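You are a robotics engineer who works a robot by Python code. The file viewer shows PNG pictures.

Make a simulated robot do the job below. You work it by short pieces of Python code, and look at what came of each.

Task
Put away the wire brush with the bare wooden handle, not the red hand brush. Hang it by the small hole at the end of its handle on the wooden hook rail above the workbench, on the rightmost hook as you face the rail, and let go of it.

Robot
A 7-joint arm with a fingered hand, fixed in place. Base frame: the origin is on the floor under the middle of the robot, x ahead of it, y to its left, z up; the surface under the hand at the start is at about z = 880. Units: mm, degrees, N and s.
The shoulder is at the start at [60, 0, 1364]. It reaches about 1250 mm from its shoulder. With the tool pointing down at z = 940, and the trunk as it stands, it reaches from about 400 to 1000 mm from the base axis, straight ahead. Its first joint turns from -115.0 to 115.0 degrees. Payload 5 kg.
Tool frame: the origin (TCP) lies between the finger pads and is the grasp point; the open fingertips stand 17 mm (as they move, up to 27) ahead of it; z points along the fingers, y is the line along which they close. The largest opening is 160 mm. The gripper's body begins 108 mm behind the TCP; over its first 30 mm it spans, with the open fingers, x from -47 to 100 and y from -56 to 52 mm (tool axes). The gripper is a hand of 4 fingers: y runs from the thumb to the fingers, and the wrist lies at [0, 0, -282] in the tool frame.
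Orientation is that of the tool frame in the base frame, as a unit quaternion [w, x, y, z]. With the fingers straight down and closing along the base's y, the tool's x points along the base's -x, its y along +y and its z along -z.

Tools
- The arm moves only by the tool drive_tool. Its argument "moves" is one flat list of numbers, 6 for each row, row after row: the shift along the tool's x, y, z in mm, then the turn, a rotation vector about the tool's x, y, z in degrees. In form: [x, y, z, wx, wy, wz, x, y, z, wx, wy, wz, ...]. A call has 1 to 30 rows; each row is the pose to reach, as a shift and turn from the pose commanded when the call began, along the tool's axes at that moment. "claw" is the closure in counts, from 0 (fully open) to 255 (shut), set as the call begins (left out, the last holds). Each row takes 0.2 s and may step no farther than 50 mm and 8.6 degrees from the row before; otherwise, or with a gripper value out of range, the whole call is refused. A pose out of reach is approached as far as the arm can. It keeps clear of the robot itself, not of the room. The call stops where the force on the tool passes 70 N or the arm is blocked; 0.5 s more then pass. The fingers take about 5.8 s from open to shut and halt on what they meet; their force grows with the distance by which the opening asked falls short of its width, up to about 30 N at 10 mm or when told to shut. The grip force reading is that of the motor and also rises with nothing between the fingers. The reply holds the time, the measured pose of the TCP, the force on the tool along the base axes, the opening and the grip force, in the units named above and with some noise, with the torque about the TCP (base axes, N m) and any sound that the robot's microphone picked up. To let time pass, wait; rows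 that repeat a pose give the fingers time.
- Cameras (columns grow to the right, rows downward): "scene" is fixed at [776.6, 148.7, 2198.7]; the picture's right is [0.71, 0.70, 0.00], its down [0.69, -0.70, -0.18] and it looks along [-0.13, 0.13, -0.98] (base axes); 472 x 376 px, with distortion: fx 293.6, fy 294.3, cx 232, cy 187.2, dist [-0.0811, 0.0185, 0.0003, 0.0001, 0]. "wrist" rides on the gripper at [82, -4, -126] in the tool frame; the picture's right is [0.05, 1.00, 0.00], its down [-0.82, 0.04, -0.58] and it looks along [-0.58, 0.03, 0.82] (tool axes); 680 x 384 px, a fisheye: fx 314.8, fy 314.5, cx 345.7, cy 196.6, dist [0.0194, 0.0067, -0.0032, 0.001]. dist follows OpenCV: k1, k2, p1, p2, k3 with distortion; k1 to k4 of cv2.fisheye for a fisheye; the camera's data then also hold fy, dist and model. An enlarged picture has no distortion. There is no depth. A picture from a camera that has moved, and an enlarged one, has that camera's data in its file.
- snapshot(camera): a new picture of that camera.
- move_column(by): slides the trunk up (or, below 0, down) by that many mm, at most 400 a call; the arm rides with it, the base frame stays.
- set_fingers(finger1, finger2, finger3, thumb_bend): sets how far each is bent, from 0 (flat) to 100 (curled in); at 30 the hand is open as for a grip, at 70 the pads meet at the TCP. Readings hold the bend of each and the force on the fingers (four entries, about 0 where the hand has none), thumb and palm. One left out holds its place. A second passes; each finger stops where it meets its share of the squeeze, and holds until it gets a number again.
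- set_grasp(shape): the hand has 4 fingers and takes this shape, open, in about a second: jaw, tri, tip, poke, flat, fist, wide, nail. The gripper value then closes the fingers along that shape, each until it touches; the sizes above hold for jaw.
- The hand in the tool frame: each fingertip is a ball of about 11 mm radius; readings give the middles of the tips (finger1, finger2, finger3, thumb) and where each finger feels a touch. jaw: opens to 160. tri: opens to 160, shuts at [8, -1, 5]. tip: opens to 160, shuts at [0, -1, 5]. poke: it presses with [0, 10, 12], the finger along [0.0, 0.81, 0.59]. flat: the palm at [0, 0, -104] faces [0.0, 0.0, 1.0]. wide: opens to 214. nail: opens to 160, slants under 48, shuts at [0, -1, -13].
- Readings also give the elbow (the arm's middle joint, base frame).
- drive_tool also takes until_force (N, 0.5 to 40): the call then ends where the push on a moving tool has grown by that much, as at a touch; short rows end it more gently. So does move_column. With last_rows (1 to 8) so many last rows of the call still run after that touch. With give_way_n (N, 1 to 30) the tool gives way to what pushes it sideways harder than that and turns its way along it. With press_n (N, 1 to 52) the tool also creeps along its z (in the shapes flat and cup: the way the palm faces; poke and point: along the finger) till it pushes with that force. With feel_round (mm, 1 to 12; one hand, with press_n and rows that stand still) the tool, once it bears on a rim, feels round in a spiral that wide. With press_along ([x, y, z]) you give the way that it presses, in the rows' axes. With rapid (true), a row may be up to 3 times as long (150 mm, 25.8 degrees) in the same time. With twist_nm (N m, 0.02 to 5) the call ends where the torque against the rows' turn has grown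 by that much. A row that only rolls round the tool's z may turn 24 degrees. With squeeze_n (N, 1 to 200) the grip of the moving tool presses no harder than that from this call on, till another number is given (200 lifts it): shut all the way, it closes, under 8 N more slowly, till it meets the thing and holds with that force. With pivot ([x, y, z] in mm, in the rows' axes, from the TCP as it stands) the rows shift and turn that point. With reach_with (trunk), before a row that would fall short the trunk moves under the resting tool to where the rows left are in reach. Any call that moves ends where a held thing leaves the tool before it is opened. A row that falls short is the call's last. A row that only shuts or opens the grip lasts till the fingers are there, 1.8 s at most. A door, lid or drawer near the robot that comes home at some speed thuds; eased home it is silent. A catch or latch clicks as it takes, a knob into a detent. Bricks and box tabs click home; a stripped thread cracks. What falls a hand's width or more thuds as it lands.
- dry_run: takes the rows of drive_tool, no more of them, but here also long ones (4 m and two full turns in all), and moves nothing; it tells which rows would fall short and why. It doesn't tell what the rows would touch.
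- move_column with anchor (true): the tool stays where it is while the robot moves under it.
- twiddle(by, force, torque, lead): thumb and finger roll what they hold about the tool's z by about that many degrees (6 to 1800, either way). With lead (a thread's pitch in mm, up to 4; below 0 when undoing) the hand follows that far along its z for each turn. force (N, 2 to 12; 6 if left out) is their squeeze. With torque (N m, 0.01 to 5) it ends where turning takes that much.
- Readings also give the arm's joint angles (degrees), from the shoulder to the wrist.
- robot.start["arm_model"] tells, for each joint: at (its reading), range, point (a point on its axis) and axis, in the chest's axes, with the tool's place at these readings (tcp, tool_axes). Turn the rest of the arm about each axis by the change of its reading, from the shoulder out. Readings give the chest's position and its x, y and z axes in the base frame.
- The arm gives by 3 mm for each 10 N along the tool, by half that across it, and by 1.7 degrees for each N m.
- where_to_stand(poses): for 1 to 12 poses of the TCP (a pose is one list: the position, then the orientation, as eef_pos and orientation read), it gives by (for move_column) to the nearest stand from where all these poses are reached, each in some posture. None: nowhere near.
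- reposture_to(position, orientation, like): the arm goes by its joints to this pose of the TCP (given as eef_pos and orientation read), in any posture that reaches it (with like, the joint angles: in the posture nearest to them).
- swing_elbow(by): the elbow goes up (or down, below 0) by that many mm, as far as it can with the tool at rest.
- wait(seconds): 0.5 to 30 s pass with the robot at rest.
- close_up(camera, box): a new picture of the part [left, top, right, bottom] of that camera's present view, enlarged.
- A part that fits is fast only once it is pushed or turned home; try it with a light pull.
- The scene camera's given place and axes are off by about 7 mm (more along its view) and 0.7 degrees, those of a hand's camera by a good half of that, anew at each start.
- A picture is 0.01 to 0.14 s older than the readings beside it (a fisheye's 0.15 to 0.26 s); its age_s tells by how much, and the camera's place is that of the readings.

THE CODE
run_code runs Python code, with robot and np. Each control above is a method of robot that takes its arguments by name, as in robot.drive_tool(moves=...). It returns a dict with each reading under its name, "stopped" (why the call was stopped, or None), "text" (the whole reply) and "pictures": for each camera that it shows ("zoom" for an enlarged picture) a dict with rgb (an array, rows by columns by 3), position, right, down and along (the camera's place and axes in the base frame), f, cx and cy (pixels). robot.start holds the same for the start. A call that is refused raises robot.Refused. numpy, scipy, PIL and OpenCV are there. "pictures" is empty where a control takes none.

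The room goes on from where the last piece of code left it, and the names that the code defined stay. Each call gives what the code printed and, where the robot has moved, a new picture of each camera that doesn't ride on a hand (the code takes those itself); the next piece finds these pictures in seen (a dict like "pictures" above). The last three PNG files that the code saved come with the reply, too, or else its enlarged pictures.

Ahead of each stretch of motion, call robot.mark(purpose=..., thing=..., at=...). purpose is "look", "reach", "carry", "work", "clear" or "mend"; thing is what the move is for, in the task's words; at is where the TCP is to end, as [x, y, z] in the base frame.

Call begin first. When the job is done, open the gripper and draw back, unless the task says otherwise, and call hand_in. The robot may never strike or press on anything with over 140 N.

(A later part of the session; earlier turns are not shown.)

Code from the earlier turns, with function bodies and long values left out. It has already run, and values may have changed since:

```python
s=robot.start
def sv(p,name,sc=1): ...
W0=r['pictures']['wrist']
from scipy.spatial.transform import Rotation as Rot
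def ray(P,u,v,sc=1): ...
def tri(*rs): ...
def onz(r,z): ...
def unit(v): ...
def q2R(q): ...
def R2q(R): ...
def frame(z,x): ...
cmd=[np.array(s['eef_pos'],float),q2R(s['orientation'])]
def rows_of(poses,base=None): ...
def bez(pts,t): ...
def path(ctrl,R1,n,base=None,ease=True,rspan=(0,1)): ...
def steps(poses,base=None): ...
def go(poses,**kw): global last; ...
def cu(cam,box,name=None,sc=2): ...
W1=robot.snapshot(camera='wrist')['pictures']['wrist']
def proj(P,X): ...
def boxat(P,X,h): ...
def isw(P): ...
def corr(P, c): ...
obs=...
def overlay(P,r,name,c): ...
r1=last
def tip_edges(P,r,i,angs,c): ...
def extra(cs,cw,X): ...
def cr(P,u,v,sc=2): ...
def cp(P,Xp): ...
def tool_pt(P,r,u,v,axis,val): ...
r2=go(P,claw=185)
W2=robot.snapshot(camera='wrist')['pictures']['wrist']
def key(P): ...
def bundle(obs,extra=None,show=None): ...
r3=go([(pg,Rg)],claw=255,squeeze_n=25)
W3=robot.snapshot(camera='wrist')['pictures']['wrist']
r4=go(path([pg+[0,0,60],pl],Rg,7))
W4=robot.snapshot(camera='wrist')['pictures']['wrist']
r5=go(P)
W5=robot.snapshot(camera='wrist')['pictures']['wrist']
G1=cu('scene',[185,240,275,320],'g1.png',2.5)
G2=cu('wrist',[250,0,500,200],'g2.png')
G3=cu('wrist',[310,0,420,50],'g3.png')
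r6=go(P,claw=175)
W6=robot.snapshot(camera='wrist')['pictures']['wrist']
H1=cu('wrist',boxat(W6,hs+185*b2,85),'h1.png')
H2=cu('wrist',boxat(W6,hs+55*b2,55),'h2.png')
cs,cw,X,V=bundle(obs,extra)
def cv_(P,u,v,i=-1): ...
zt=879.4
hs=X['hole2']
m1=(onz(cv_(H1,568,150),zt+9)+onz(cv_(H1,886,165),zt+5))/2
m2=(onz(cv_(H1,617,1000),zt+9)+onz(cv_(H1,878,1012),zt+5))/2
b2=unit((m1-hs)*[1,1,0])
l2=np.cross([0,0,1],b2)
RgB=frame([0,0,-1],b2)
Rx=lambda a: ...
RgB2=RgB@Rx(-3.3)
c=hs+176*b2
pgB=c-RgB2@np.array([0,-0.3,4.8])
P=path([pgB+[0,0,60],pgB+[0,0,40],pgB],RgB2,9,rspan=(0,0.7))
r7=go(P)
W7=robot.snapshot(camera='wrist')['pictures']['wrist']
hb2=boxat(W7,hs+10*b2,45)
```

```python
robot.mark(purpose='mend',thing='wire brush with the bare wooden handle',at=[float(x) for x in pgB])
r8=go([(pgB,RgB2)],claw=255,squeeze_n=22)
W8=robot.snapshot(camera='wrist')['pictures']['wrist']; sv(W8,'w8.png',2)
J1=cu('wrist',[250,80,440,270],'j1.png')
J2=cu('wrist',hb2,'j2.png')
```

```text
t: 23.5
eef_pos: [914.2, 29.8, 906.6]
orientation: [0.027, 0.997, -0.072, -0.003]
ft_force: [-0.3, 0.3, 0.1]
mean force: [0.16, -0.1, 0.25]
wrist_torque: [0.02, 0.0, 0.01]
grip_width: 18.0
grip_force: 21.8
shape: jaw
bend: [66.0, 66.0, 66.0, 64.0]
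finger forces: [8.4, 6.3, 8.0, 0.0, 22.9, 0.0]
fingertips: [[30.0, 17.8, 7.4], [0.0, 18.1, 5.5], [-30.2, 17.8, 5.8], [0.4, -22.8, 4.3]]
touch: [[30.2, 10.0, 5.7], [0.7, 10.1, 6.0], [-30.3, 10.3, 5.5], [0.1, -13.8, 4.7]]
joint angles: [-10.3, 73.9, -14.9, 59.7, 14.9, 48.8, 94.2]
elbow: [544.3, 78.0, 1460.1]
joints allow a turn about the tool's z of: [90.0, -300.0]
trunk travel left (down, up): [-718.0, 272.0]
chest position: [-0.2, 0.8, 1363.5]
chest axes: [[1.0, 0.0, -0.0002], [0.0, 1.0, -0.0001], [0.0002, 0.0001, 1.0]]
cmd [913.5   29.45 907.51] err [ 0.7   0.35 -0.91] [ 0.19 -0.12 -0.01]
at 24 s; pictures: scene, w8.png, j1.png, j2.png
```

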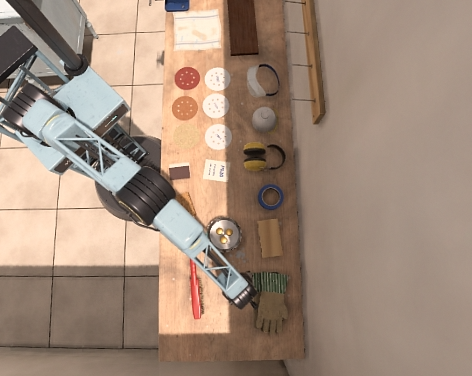

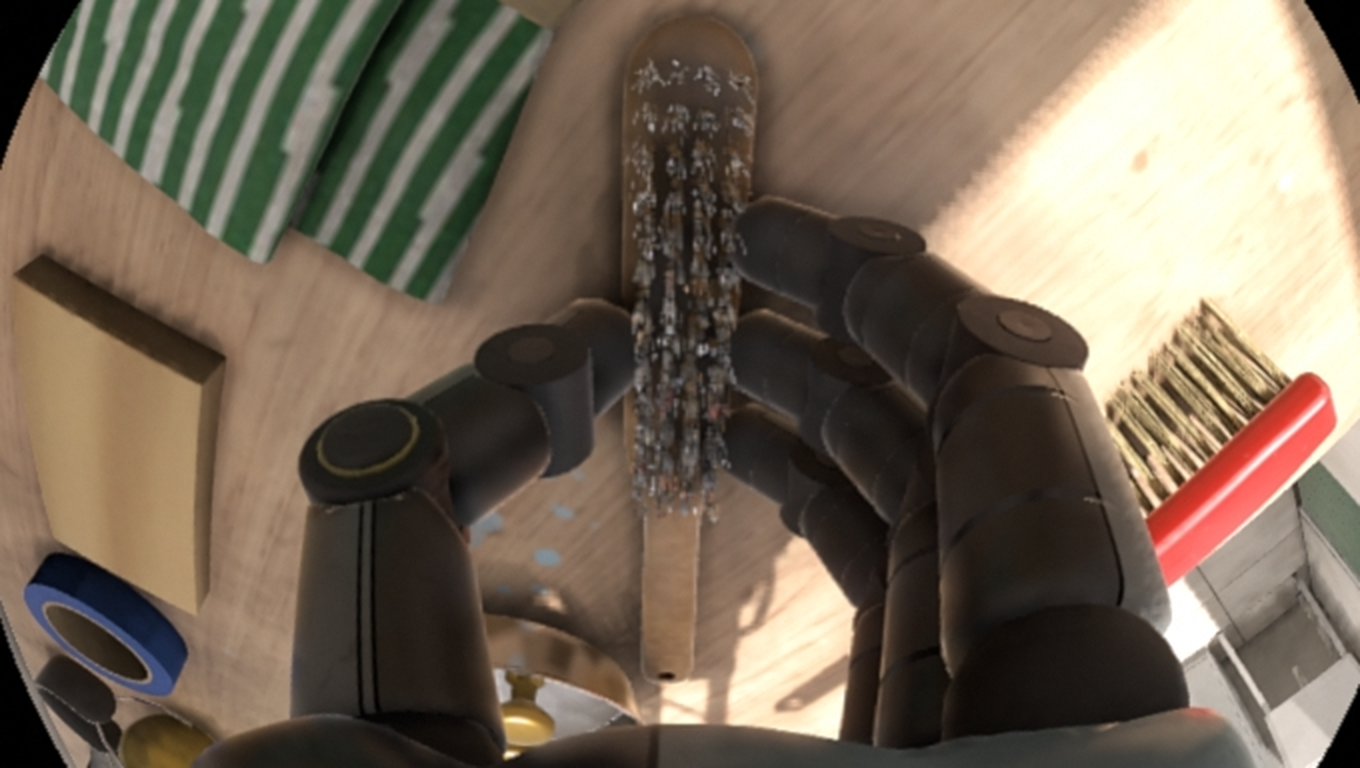

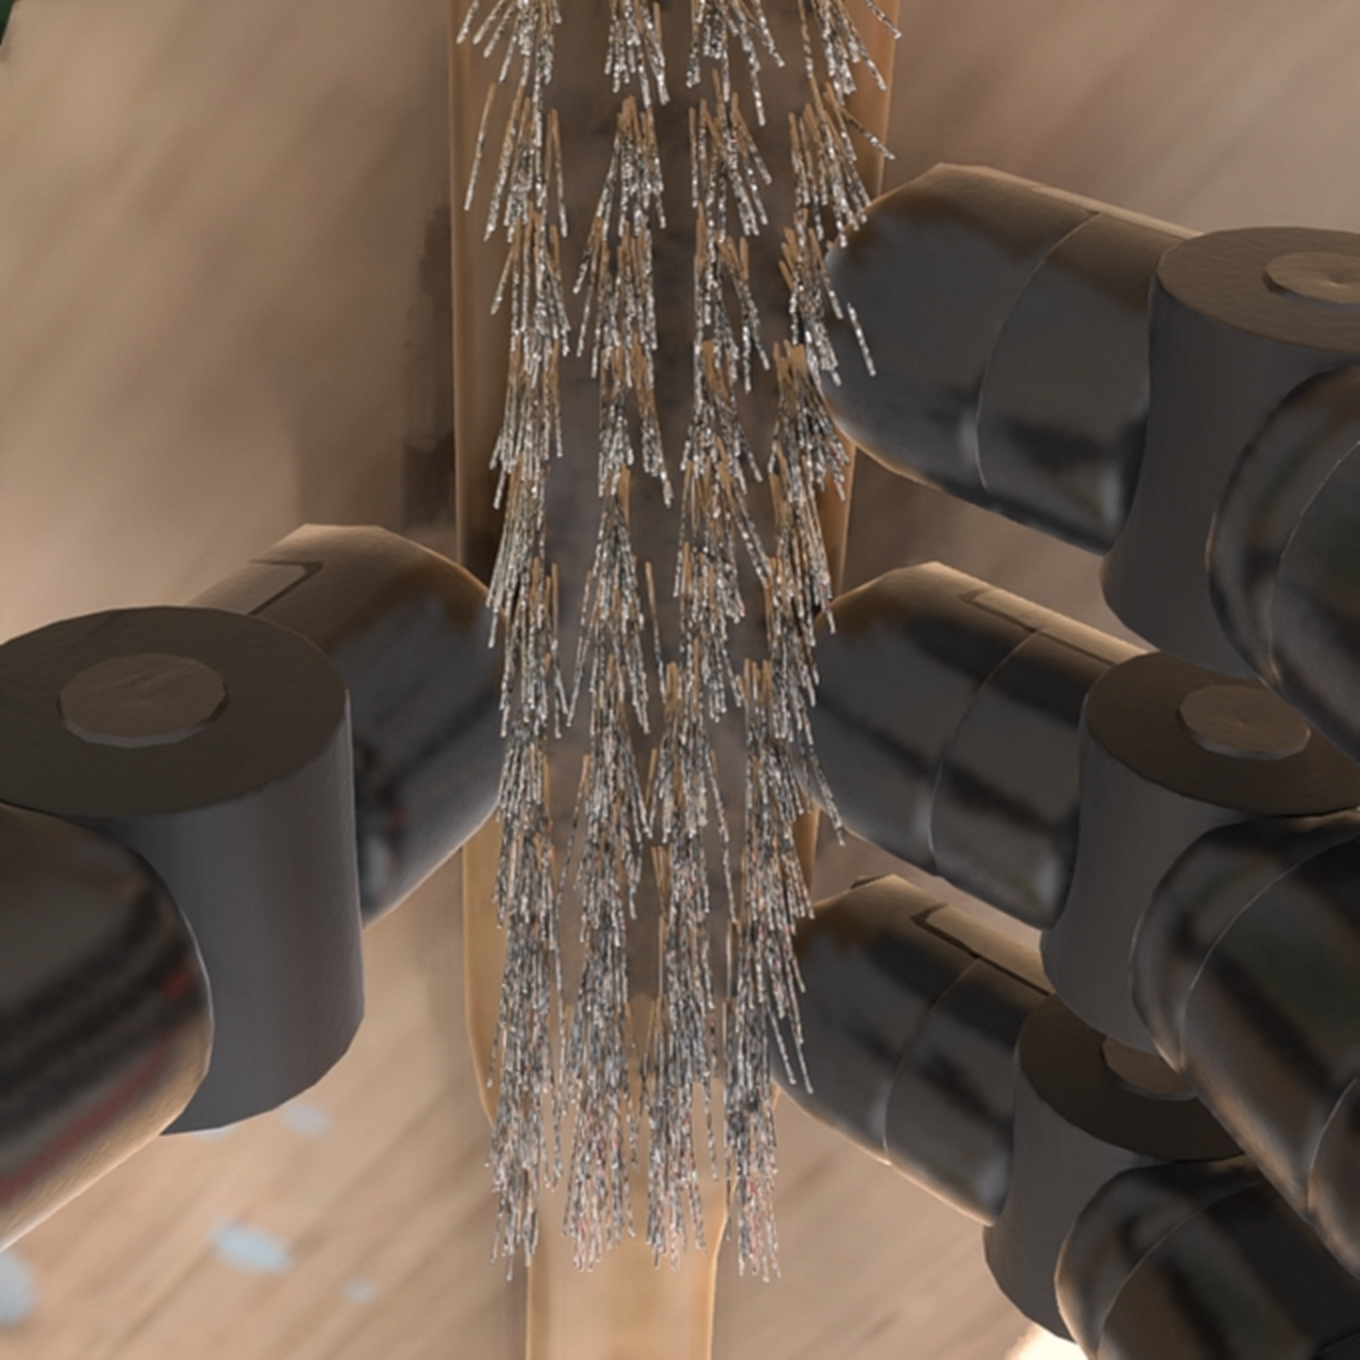

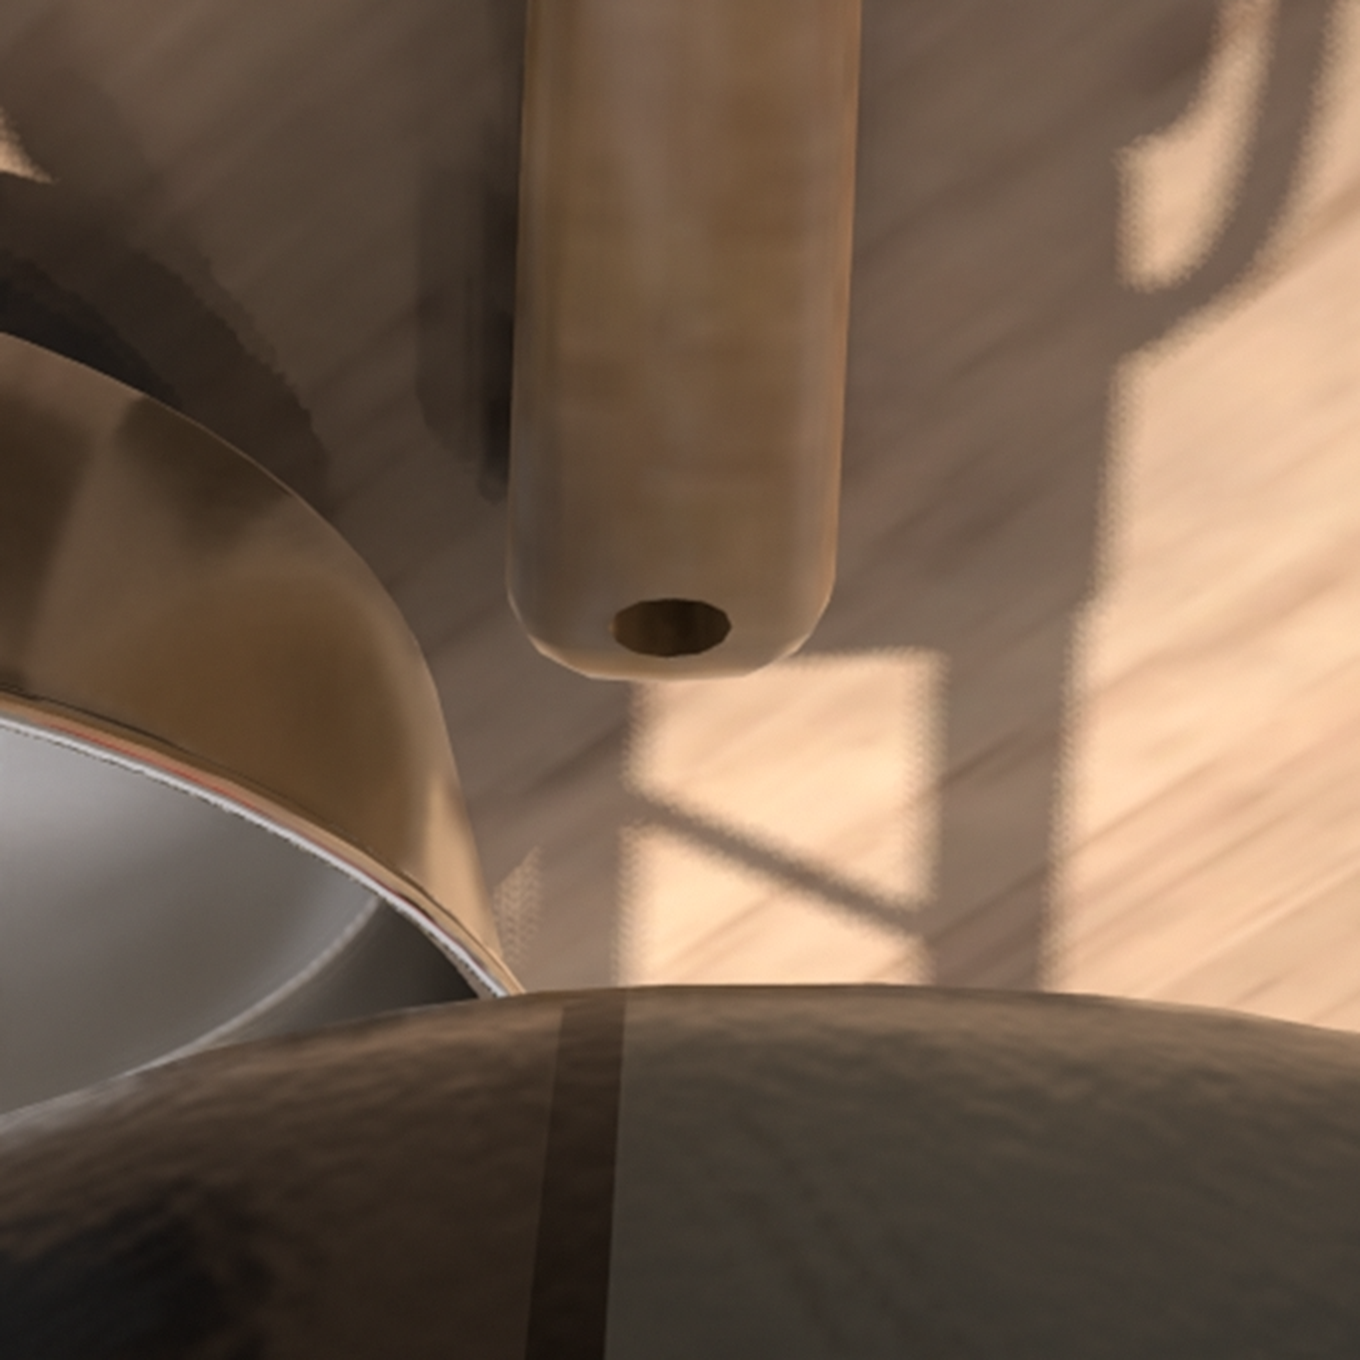

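```python
pl=pgB-14*l2+[0,0,75]
robot.mark(purpose='mend',thing='wire brush with the bare wooden handle',at=[float(x) for x in pl])
r9=go(path([pgB+[0,0,10]-1*l2,pgB-16*l2+[0,0,18],pl],RgB2,10))
W9=robot.snapshot(camera='wrist')['pictures']['wrist']; sv(W9,'w9.png',2)
K1=cu('wrist',[250,80,440,270],'k1.png')
K2=cu('wrist',hb2,'k2.png')
```

```text
t: 26.0
eef_pos: [911.2, 16.5, 981.1]
orientation: [0.027, 0.997, -0.072, -0.002]
ft_force: [0.4, 0.5, -1.2]
wrist_torque: [-0.02, -0.05, -0.02]
grip_width: 18.0
grip_force: 21.9
shape: jaw
bend: [66.0, 66.0, 66.0, 64.0]
finger forces: [8.5, 6.4, 8.1, 0.0, 22.9, 0.0]
fingertips: [[30.0, 17.8, 7.4], [0.0, 18.1, 5.5], [-29.8, 18.7, 6.8], [0.4, -22.8, 4.3]]
touch: [[29.9, 9.5, 5.6], [-0.8, 9.4, 6.3], [-30.1, 9.9, 5.9], [-0.1, -14.1, 4.9]]
joint angles: [-10.1, 67.1, -15.6, 64.0, 14.4, 51.3, 92.9]
elbow: [532.4, 73.7, 1517.9]
joints allow a turn about the tool's z of: [90.0, -300.0]
trunk travel left (down, up): [-718.0, 272.0]
chest position: [-0.2, 0.8, 1363.5]
chest axes: [[1.0, 0.0, -0.0002], [0.0, 1.0, -0.0001], [0.0002, 0.0001, 1.0]]
cmd [911.48  15.59 982.51] err [-0.28  0.91 -1.41] [ 0.2  -0.01 -0.01]
at 26 s; pictures: scene, w9.png, k1.png, k2.png
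```

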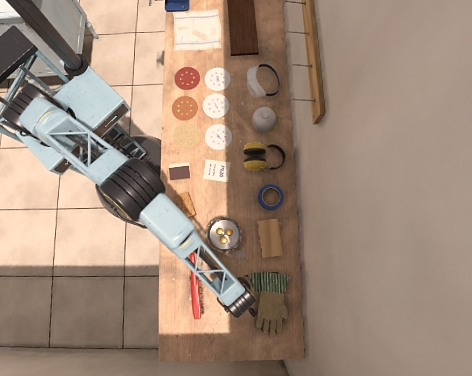

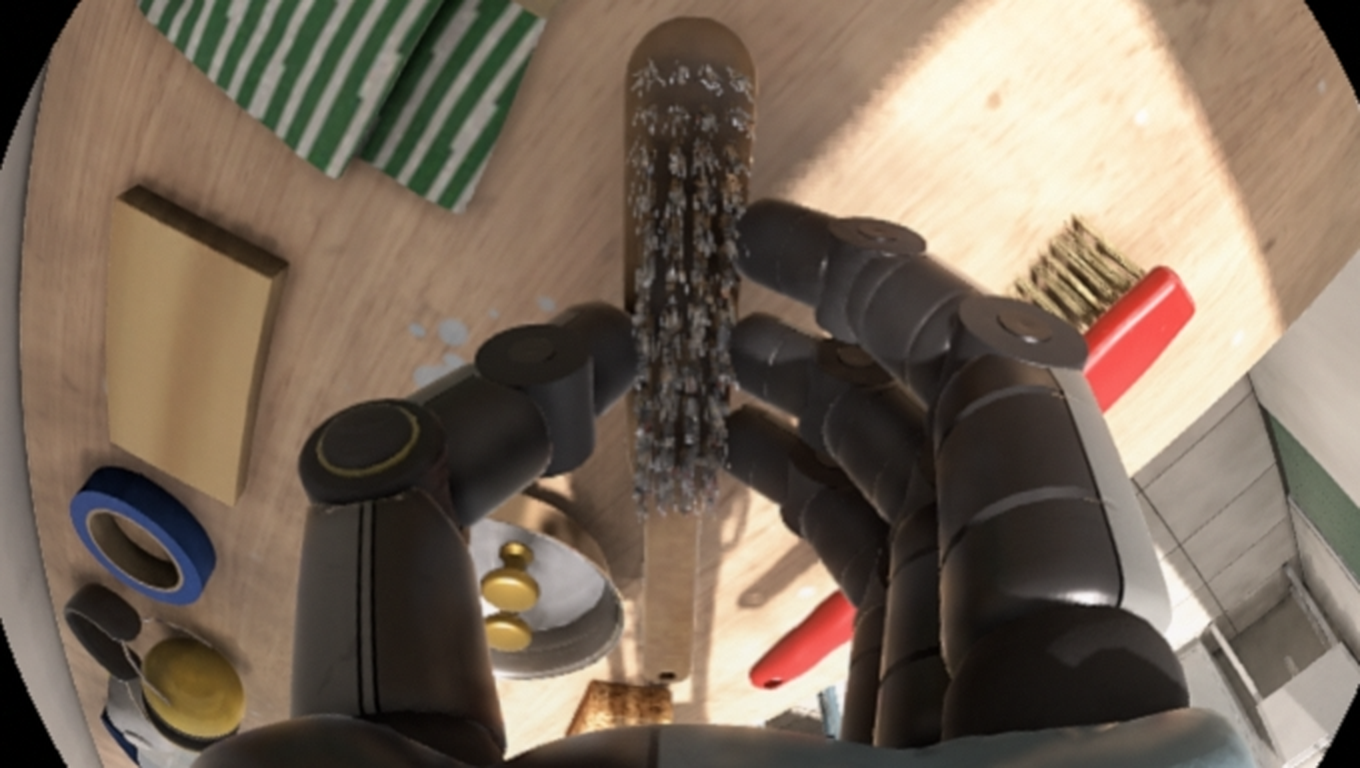

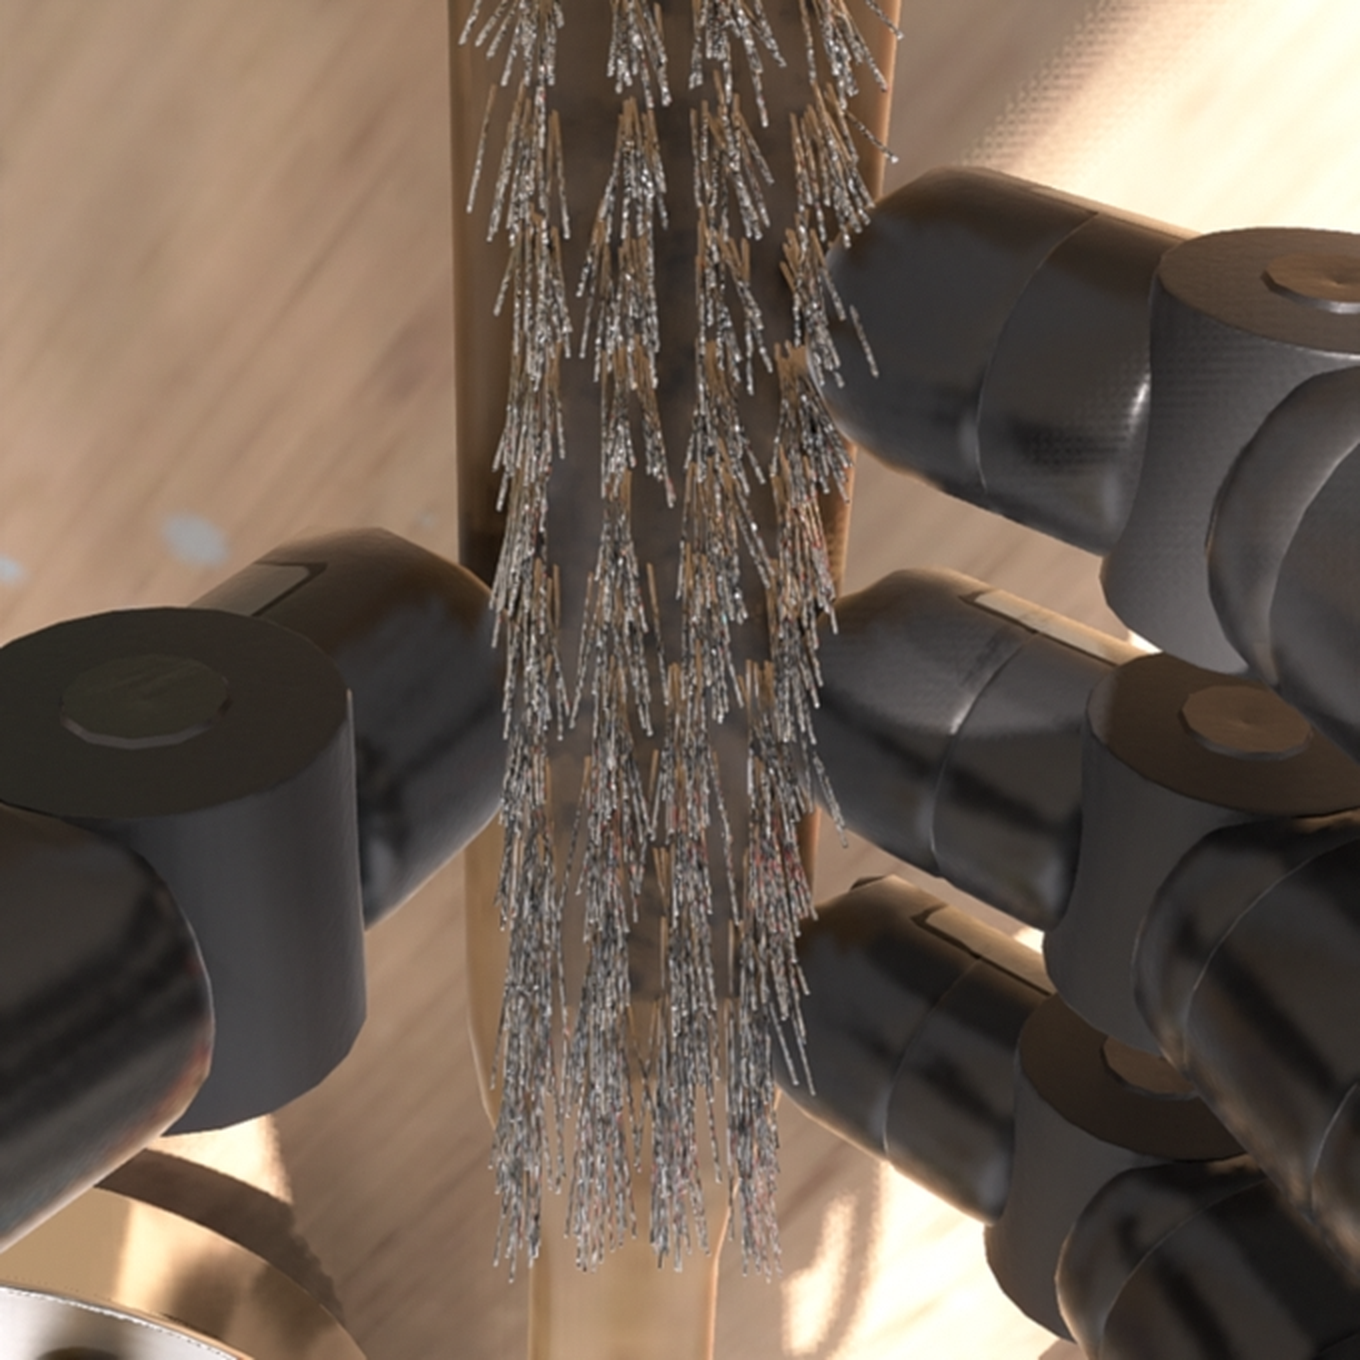

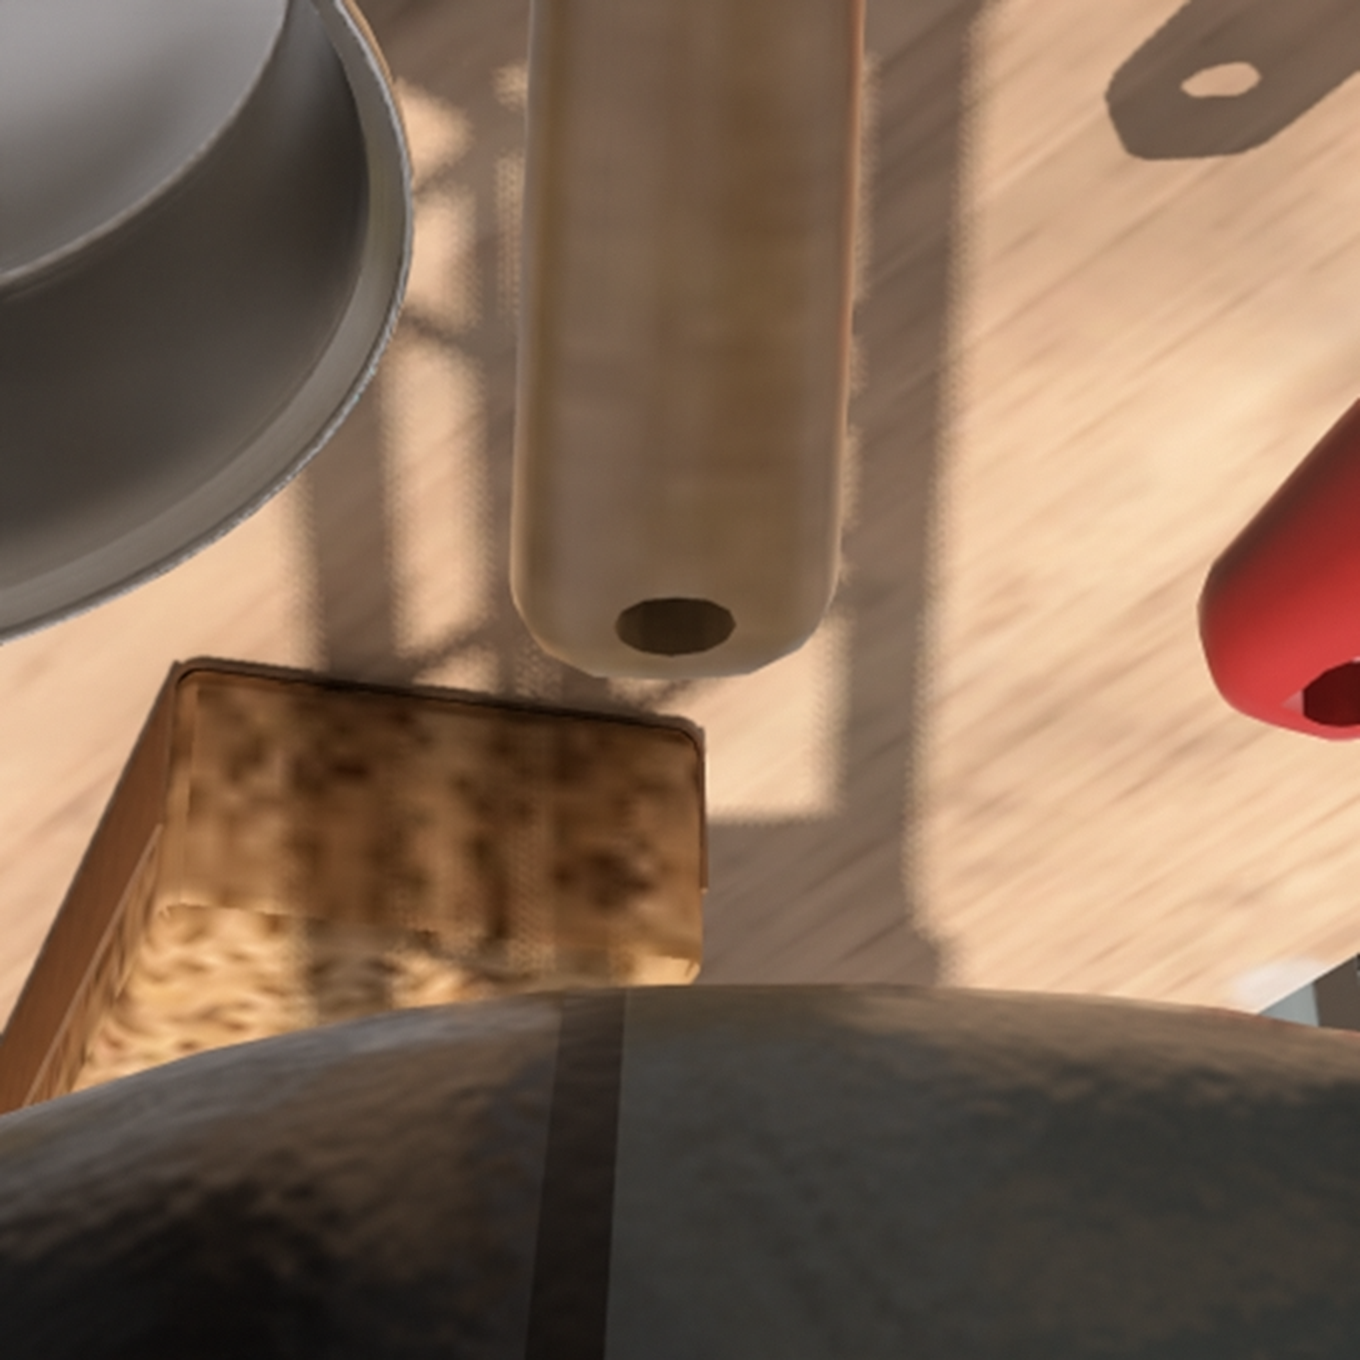

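```python
def toolpose(P):
    # tool pose from the picture's camera pose (nominal mount)
    C=np.c_[P['right'],P['down'],P['along']]; R=C@Cm.T; U,_,Vt=np.linalg.svd(R); R=U@Vt; return P['position']-R@tm,R
Ms=[(W0,s),(W1,r1),(W2,r2),(W3,r3),(W4,r4),(W5,r5),(W6,r6),(W7,r7),(W8,r8),(W9,r9)]
Cm=Rot.from_matrix([q2R(r['orientation']).T@np.c_[P['right'],P['down'],P['along']] for P,r in Ms]).mean().as_matrix()
tms=np.array([q2R(r['orientation']).T@(P['position']-r['eef_pos']) for P,r in Ms]); tm=tms.mean(0); print(tm,tms.std(0))
p8,R8=toolpose(J2); hw=onz(cr(J2,671,627),hs[2]); print(hw,hs)
hn=R8.T@(hw-p8); print('near face hole in tool',hn,R8.T@(hs-p8))
Rbt=R8.T@RgB; print(Rot.from_matrix(Rbt).as_rotvec(degrees=True))
tip=X['tip'].copy(); hd=unit(X['base']-X['tip']); nw=unit(hd*[1,1,0])
def brushR(tilt): return frame(nw*np.cos(np.radians(tilt))-np.array([0,0,np.sin(np.radians(tilt))]),[0,0,-1])
Bh=brushR(8); Rh=Bh@Rbt.T; hf=hn+13.6*Rbt[:,2]; print(Bh)
rt=np.array([nw[1],-nw[0],0])
p1=tip-30*hd+30*rt-Rh@hf
P=path([pl+np.array([-40,60,150]),p1+130*rt-70*nw+[0,0,15],p1],Rh,30,rspan=(0.03,0.95)); print(steps(P),p1)
for p,R in P[1::2]:
    pts=np.array([p+R@np.array(q) for q in ([-192,0,28],[85,0,28],[105,0,-120],[0,90,-50],[0,-90,-50],[60,0,-282])]); print(p.round(),'low z %.0f wall gap %.0f'%(pts[:,2].min(),944-(pts@nw).max()),'hole-tip %.0f'%np.linalg.norm(pts[0]-tip),'wrist',(p-282*R[:,2]).round())
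print(robot.dry_run(moves=rows_of(P))['text'])
print(robot.dry_run(moves=rows_of(P[1::2]+[(tip-8*hd-Rh@hf,Rh),(tip+50*hd-Rh@hf,Rh),(tip-100*hd-Rh@hf,Rh)]))['text'])
```

```text
[  81.29   -3.99 -124.84] [0.8  0.87 0.72]
[741.95  56.76 892.99] [739.33  54.79 892.99]
near face hole in tool [-174.78   -2.8    12.93] [-177.08   -0.47   13.06]
[ 3.13  0.13 -0.02]
[[-0.1  -0.71  0.69]
 [-0.1   0.7   0.71]
 [-0.99  0.   -0.14]]
(np.float64(33.95254471596251), np.float64(6.725564131214947)) [ 574.14  517.95 1167.66]
[907.  22. 996.] low z 968 wall gap 218 hole-tip 664 wrist [ 910.   37. 1278.]
[ 898.   34. 1016.] low z 984 wall gap 213 hole-tip 623 wrist [ 909.   25. 1298.]
[ 884.   53. 1039.] low z 1002 wall gap 208 hole-tip 568 wrist [ 902.   14. 1317.]
[ 863.   80. 1063.] low z 1020 wall gap 204 hole-tip 503 wrist [ 884.    4. 1334.]
[ 835.  116. 1087.] low z 1037 wall gap 202 hole-tip 429 wrist [ 854.    1. 1344.]
[ 801.  160. 1109.] low z 1051 wall gap 203 hole-tip 352 wrist [ 811.    6. 1345.]
[ 764.  210. 1129.] low z 1062 wall gap 206 hole-tip 278 wrist [ 757.   21. 1338.]
[ 725.  263. 1144.] low z 1070 wall gap 205 hole-tip 211 wrist [ 694.   47. 1323.]
[ 687.  317. 1156.] low z 1076 wall gap 179 hole-tip 155 wrist [ 627.   83. 1302.]
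[ 653.  367. 1164.] low z 1079 wall gap 158 hole-tip 114 wrist [ 562.  127. 1279.]
[ 625.  413. 1168.] low z 1081 wall gap 144 hole-tip 88 wrist [ 502.  174. 1255.]
[ 603.  452. 1170.] low z 1082 wall gap 135 hole-tip 73 wrist [ 453.  222. 1234.]
[ 588.  482. 1170.] low z 1082 wall gap 130 hole-tip 66 wrist [ 414.  265. 1216.]
[ 579.  504. 1169.] low z 1081 wall gap 125 hole-tip 56 wrist [ 394.  294. 1207.]
[ 574.  518. 1168.] low z 1080 wall gap 118 hole-tip 43 wrist [ 390.  308. 1206.]
every row is in reach
fingertips at the last pose, as now bent (base frame): [[561.0, 532.0, 1137.0], [564.0, 534.0, 1166.0], [567.0, 538.0, 1196.0], [593.0, 506.0, 1166.0]]
every row is in reach
fingertips at the last pose, as now bent (base frame): [[492.0, 504.0, 1148.0], [494.0, 506.0, 1178.0], [497.0, 509.0, 1207.0], [523.0, 477.0, 1178.0]]
at 26 s; pictures: scene
```

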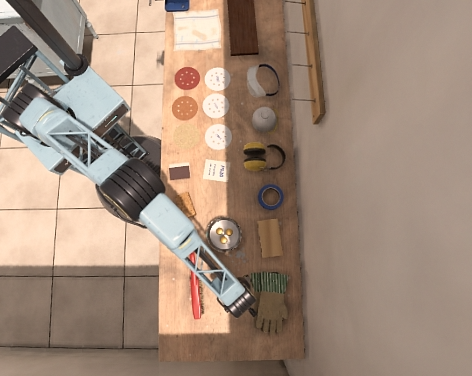

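```python
robot.mark(purpose='carry',thing='wire brush with the bare wooden handle',at=[float(x) for x in p1])
r10=go(P)
W10=robot.snapshot(camera='wrist')['pictures']['wrist']; sv(W10,'w10.png',2)
if not r10['stopped']:
    L1=cu('wrist',[305,255,405,355],'l1.png')
    L2=cu('scene',[270,80,330,130],'l2.png',2)
```

```text
t: 33.9
eef_pos: [573.0, 517.0, 1167.7]
orientation: [0.598, -0.307, 0.688, 0.274]
ft_force: [-0.4, 0.3, -1.0]
wrist_torque: [0.01, 0.03, 0.0]
grip_width: 18.0
grip_force: 22.1
shape: jaw
bend: [66.0, 66.0, 66.0, 64.0]
finger forces: [8.3, 6.6, 7.7, 0.0, 22.6, 0.1]
fingertips: [[30.0, 17.8, 7.4], [0.0, 18.1, 5.5], [-29.8, 18.7, 6.8], [0.4, -22.8, 4.3]]
touch: [[29.9, 10.4, 6.0], [-0.1, 8.8, 5.3], [-29.7, 10.2, 6.6], [0.5, -13.9, 4.5]]
joint angles: [22.3, 109.6, 78.1, 131.1, -11.3, -62.5, 171.6]
elbow: [506.5, -138.6, 1186.9]
joints allow a turn about the tool's z of: [0.0, -360.0]
trunk travel left (down, up): [-718.0, 272.0]
chest position: [-0.3, 0.5, 1364.1]
chest axes: [[1.0, 0.0, -0.0001], [0.0, 1.0, 0.0001], [0.0001, -0.0001, 1.0]]
cmd [ 574.14  517.95 1167.66] err [-1.14 -0.95  0.04] [ 0.01 -0.11  0.11]
at 34 s; pictures: scene, w10.png, l1.png, l2.png
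```

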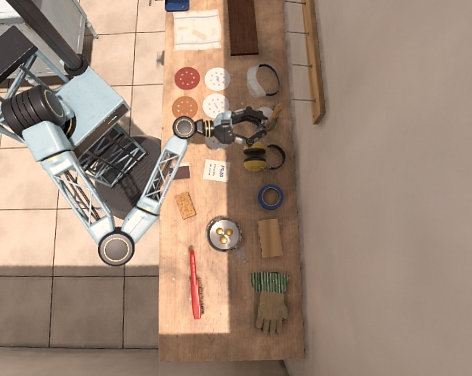

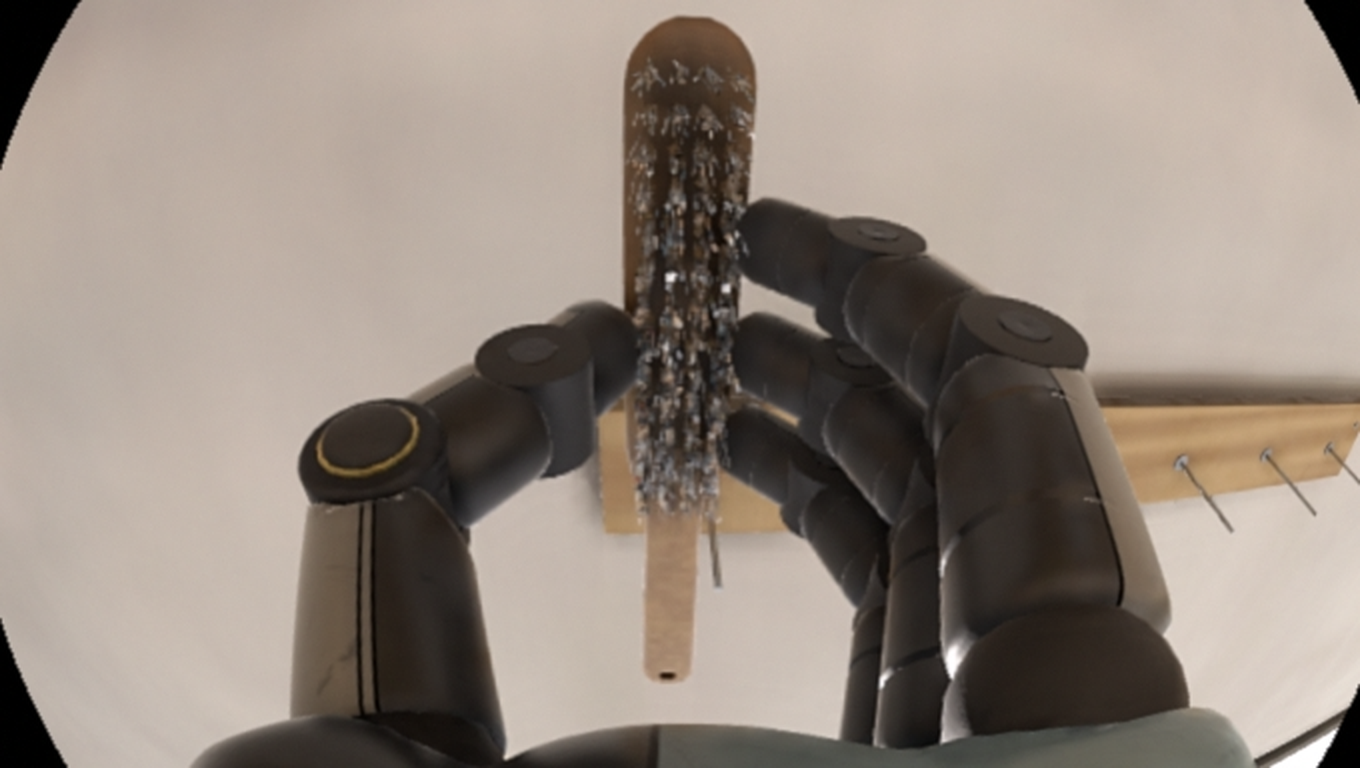

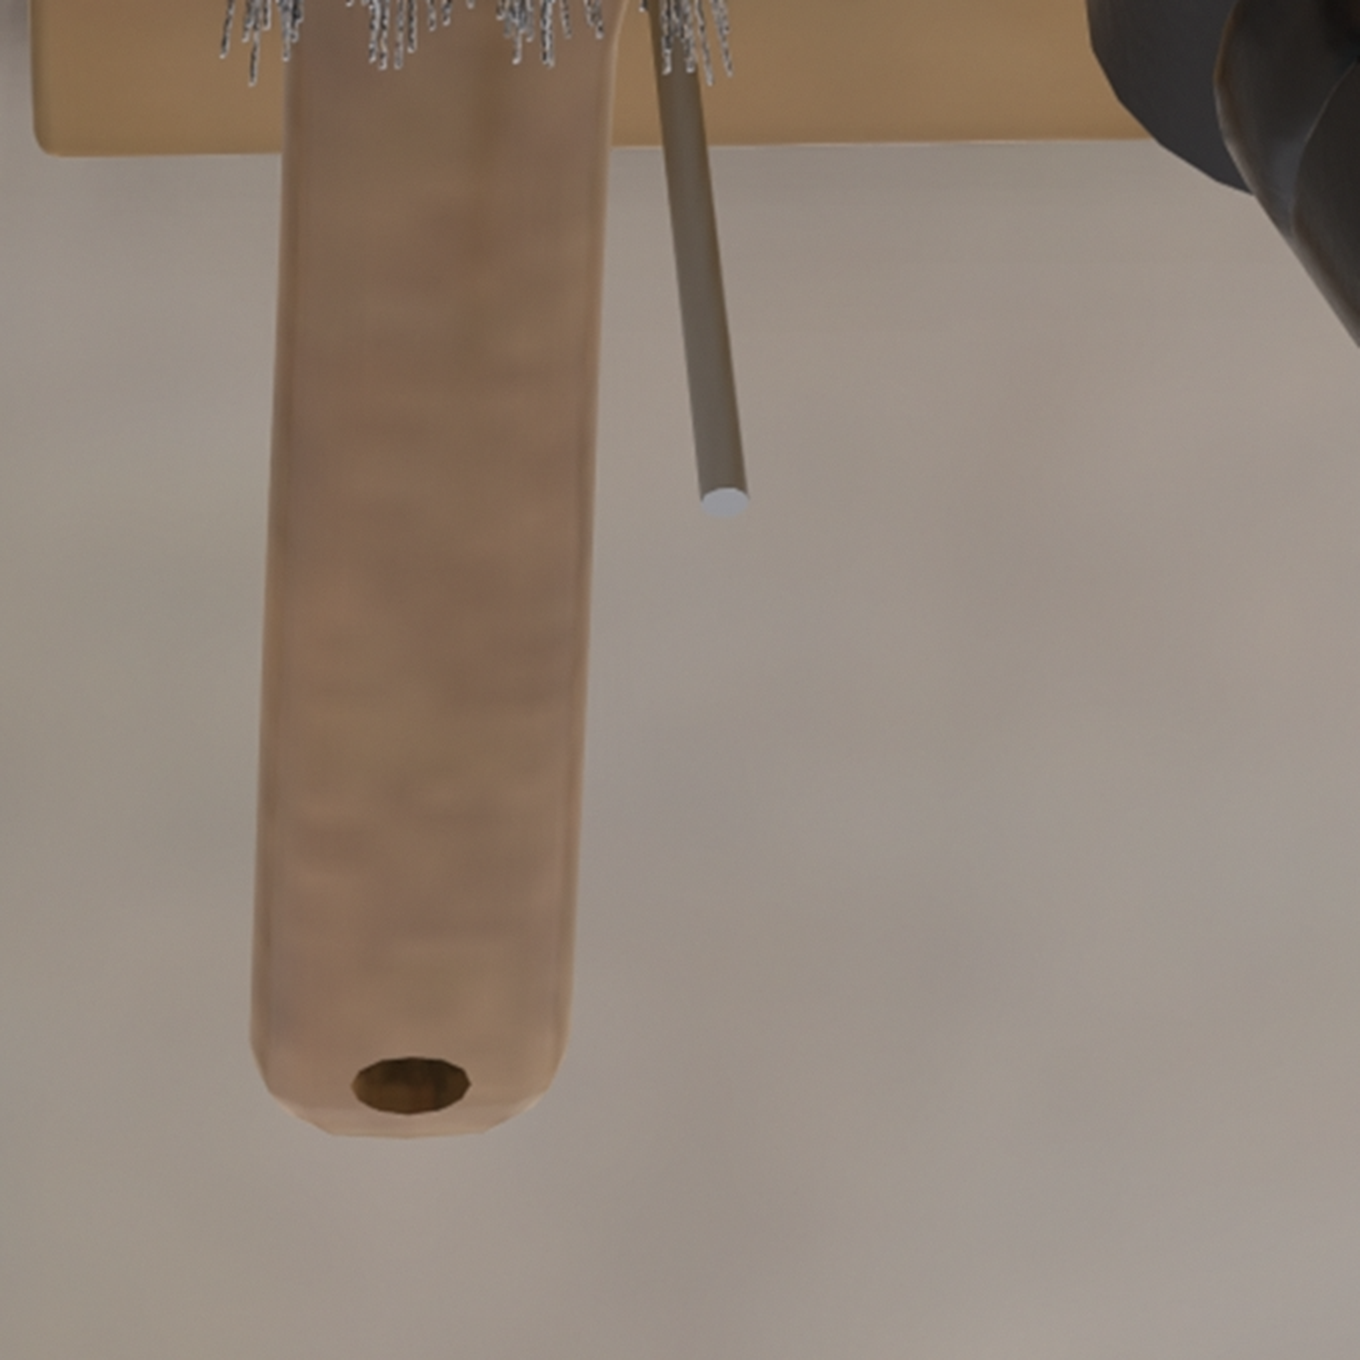

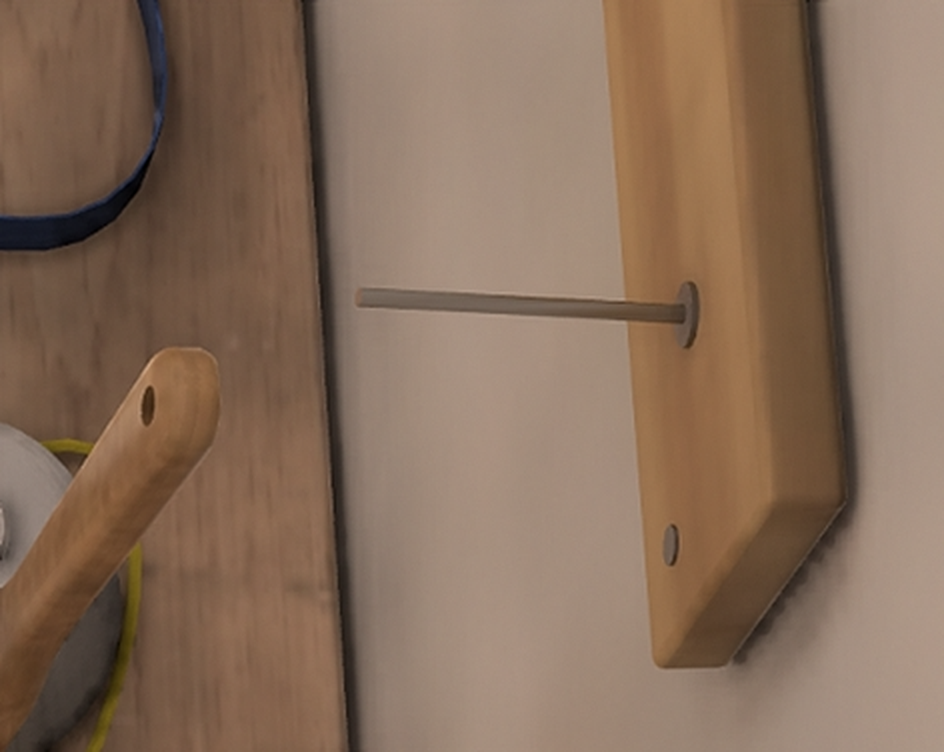

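```python
L3=cu('scene',[272,90,302,114],'l3.png',2)
def both(a,b): return tri(cr(*a),cr(*b))
t1,e1=both((L1,724.5,502),(L2,358,297)); h1,e2=both((L1,411,1085),(L2,147.5,406))
print(t1,e1,h1,e2,tip)
up=np.cross(rt,hd); Hk=np.c_[rt,up,hd]; print('hole - tip (right, up, along)',Hk.T@(h1-t1))
p10,R10=toolpose(L1); print(R10.T@(h1-p10),hn)
Q=corr(L1,cw); print('pin dia',47/2/L1['f']*((t1-Q['position'])@Q['along']),'hole dia',119/2/L1['f']*((h1-Q['position'])@Q['along']))
# pin direction from two planes
n1=np.cross(cr(L1,724.5,502)[1],cr(L1,682,120)[1]); n2=np.cross(cr(L2,358,297)[1],cr(L2,684,313)[1]); d=unit(np.cross(n1,n2)); d*=np.sign(d@hd); print(d,hd,np.degrees(Hk.T@d))
```

```text
[ 611.71  594.32 1329.85] [2.19 2.19] [ 597.16  541.08 1336.6 ] [1.99 1.99] [ 610.31  594.47 1332.23]
hole - tip (right, up, along) [ 26.93  -1.18 -48.64]
[-173.43   -0.6    11.29] [-174.78   -2.8    12.93]
pin dia 3.874776890601204 hole dia 8.487948782625915
[ 0.7   0.7  -0.14] [ 0.69  0.7  -0.16] [ 0.45  1.35 57.28]
at 34 s; pictures: l3.png
```

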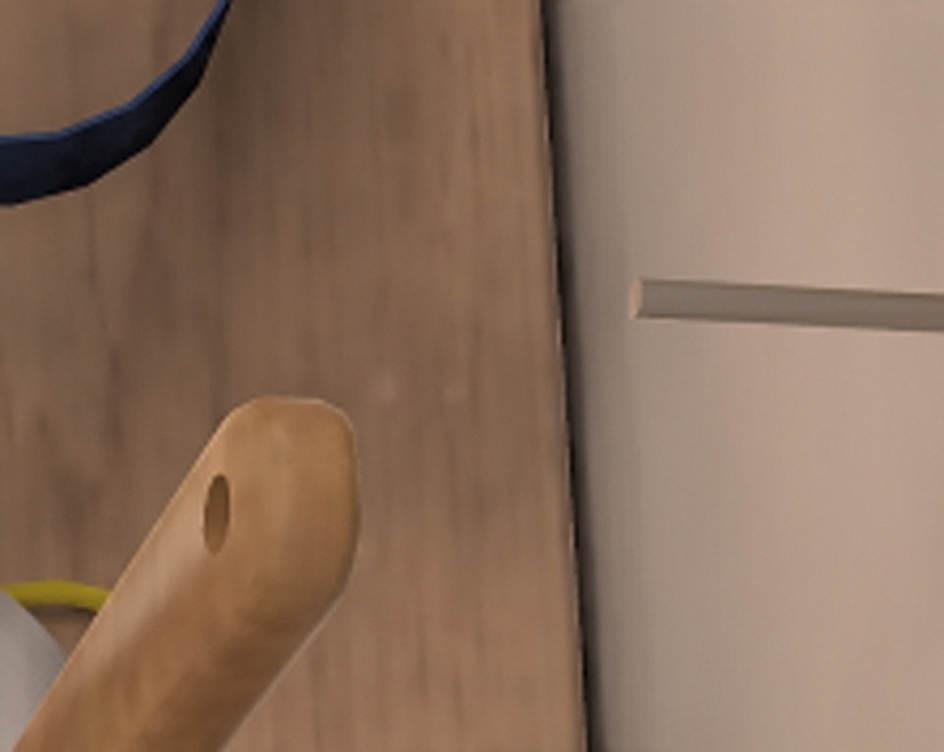

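```python
obs['tip']+=[(L1,724.5,502),(L3,635.5,298.5)]; obs['base']+=[(L2,684,313.5)]
obs['hole3']=[(L1,411,1085),(L3,216.5,514)]
cs,cw,X,V=bundle(obs,extra,show=['tip','base','tip2','base2','hole3'])
tip=X['tip'].copy(); hd=unit(X['base']-X['tip']); print(hd,np.degrees(np.arcsin(hd[2])),np.linalg.norm(X['base']-X['tip']), unit(X['tip2']-X['tip']))
n1=np.cross(cv_(L1,724.5,502)[1],cv_(L1,682,120)[1]); n2=np.cross(cr(L2,358,297)[1],cr(L2,684,313)[1]); d=unit(np.cross(n1,n2)); d*=np.sign(d@hd); print(d,np.degrees(np.arcsin(d[2])))
hd=unit(hd+d); nw=unit(hd*[1,1,0]); rt=np.array([nw[1],-nw[0],0]); up=np.cross(rt,hd); Hk=np.c_[rt,up,hd]
off=Hk.T@(X['hole3']-tip); print(off)
p2=cmd[0]+Hk@(np.array([0,0,-19.6])-off); print(p2)
P=path([p2-8*hd,p2],Rh,7)
print(robot.dry_run(moves=rows_of(P+[(p2+k*hd,Rh) for k in (10,20,30,40,50,60)]))['text'])
```

```text
cost 22.658017965822054 cs [ 3.    5.32  6.   -0.25 -0.14  1.02] cw [-0.37 -0.17 -5.61 -0.35 -0.2   0.16] zt 879.6159066380249
[[-0.29 -0.04  0.28  0.05 -0.06  0.04]
 [ 0.91 -0.26 -0.71  0.01  0.07 -0.05]
 [-0.53  0.92  0.2  -0.05 -0.03  0.02]
 [ 0.12  0.1   0.47 -0.    0.02 -0.02]
 [ 0.15  0.65  0.49 -0.07 -0.04  0.08]
 [ 1.7   0.31 -0.13 -0.03  0.07 -0.02]]
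tip [ 612.77  595.68 1330.81] [1.31 1.14 1.3 ] [0.22, 0.12, 0.02, 0.11]
base [ 664.61  648.19 1318.92] [1.45 1.4  1.51] [0.29, 0.08, 0.13]
tip2 [ 524.04  684.67 1330.75] [1.65 1.59 1.34] [0.2, 0.37]
base2 [ 575.74  736.88 1318.9 ] [1.74 1.86 1.53] [0.04, 0.1]
hole3 [ 598.15  542.27 1337.73] [1.32 1.06 1.57] [0.01, 0.01]
[ 0.69  0.7  -0.16] -9.159132140287776 74.74372821141303 [-0.71  0.71 -0.  ]
[ 0.7   0.7  -0.15] -8.48670860185049
[ 27.24  -0.55 -48.69]
[ 575.12  557.6  1163.75]
every row is in reach
fingertips at the last pose, as now bent (base frame): [[604.0, 614.0, 1123.0], [606.0, 616.0, 1153.0], [610.0, 620.0, 1183.0], [636.0, 587.0, 1153.0]]
at 34 s; pictures: scene
```

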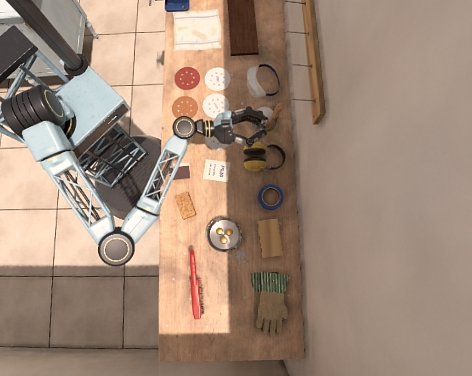

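```python
robot.mark(purpose='carry',thing='wire brush with the bare wooden handle',at=[float(x) for x in p2])
r11=go(P)
W11=robot.snapshot(camera='wrist')['pictures']['wrist']; sv(W11,'w11.png',2)
M1=cu('wrist',[285,255,385,355],'m1.png')
M3=cu('scene',[272,90,302,114],'m3.png',2)
```

```text
t: 35.7
eef_pos: [573.2, 557.2, 1163.5]
orientation: [0.598, -0.307, 0.687, 0.274]
ft_force: [0.3, 0.8, -1.3]
wrist_torque: [-0.05, 0.0, -0.01]
grip_width: 18.0
grip_force: 22.1
shape: jaw
bend: [66.0, 66.0, 66.0, 64.0]
finger forces: [8.4, 6.7, 7.7, 0.0, 22.7, 0.0]
fingertips: [[30.0, 17.8, 7.4], [0.0, 18.1, 5.5], [-29.8, 18.7, 6.8], [0.4, -22.8, 4.3]]
touch: [[29.8, 10.3, 6.1], [0.3, 9.5, 6.3], [-29.3, 10.2, 6.9], [-0.1, -13.6, 3.8]]
joint angles: [17.0, 109.9, 79.5, 127.1, -11.3, -63.6, 172.1]
elbow: [519.1, -95.0, 1186.9]
joints allow a turn about the tool's z of: [0.0, -360.0]
trunk travel left (down, up): [-718.0, 272.0]
chest position: [0.1, 0.5, 1362.8]
chest axes: [[1.0, 0.0, -0.0001], [0.0, 1.0, -0.0001], [0.0001, 0.0001, 1.0]]
cmd [ 575.12  557.6  1163.75] err [-1.92 -0.4  -0.25] [-0.03 -0.17  0.08]
at 36 s; pictures: scene, w11.png, m1.png, m3.png
```

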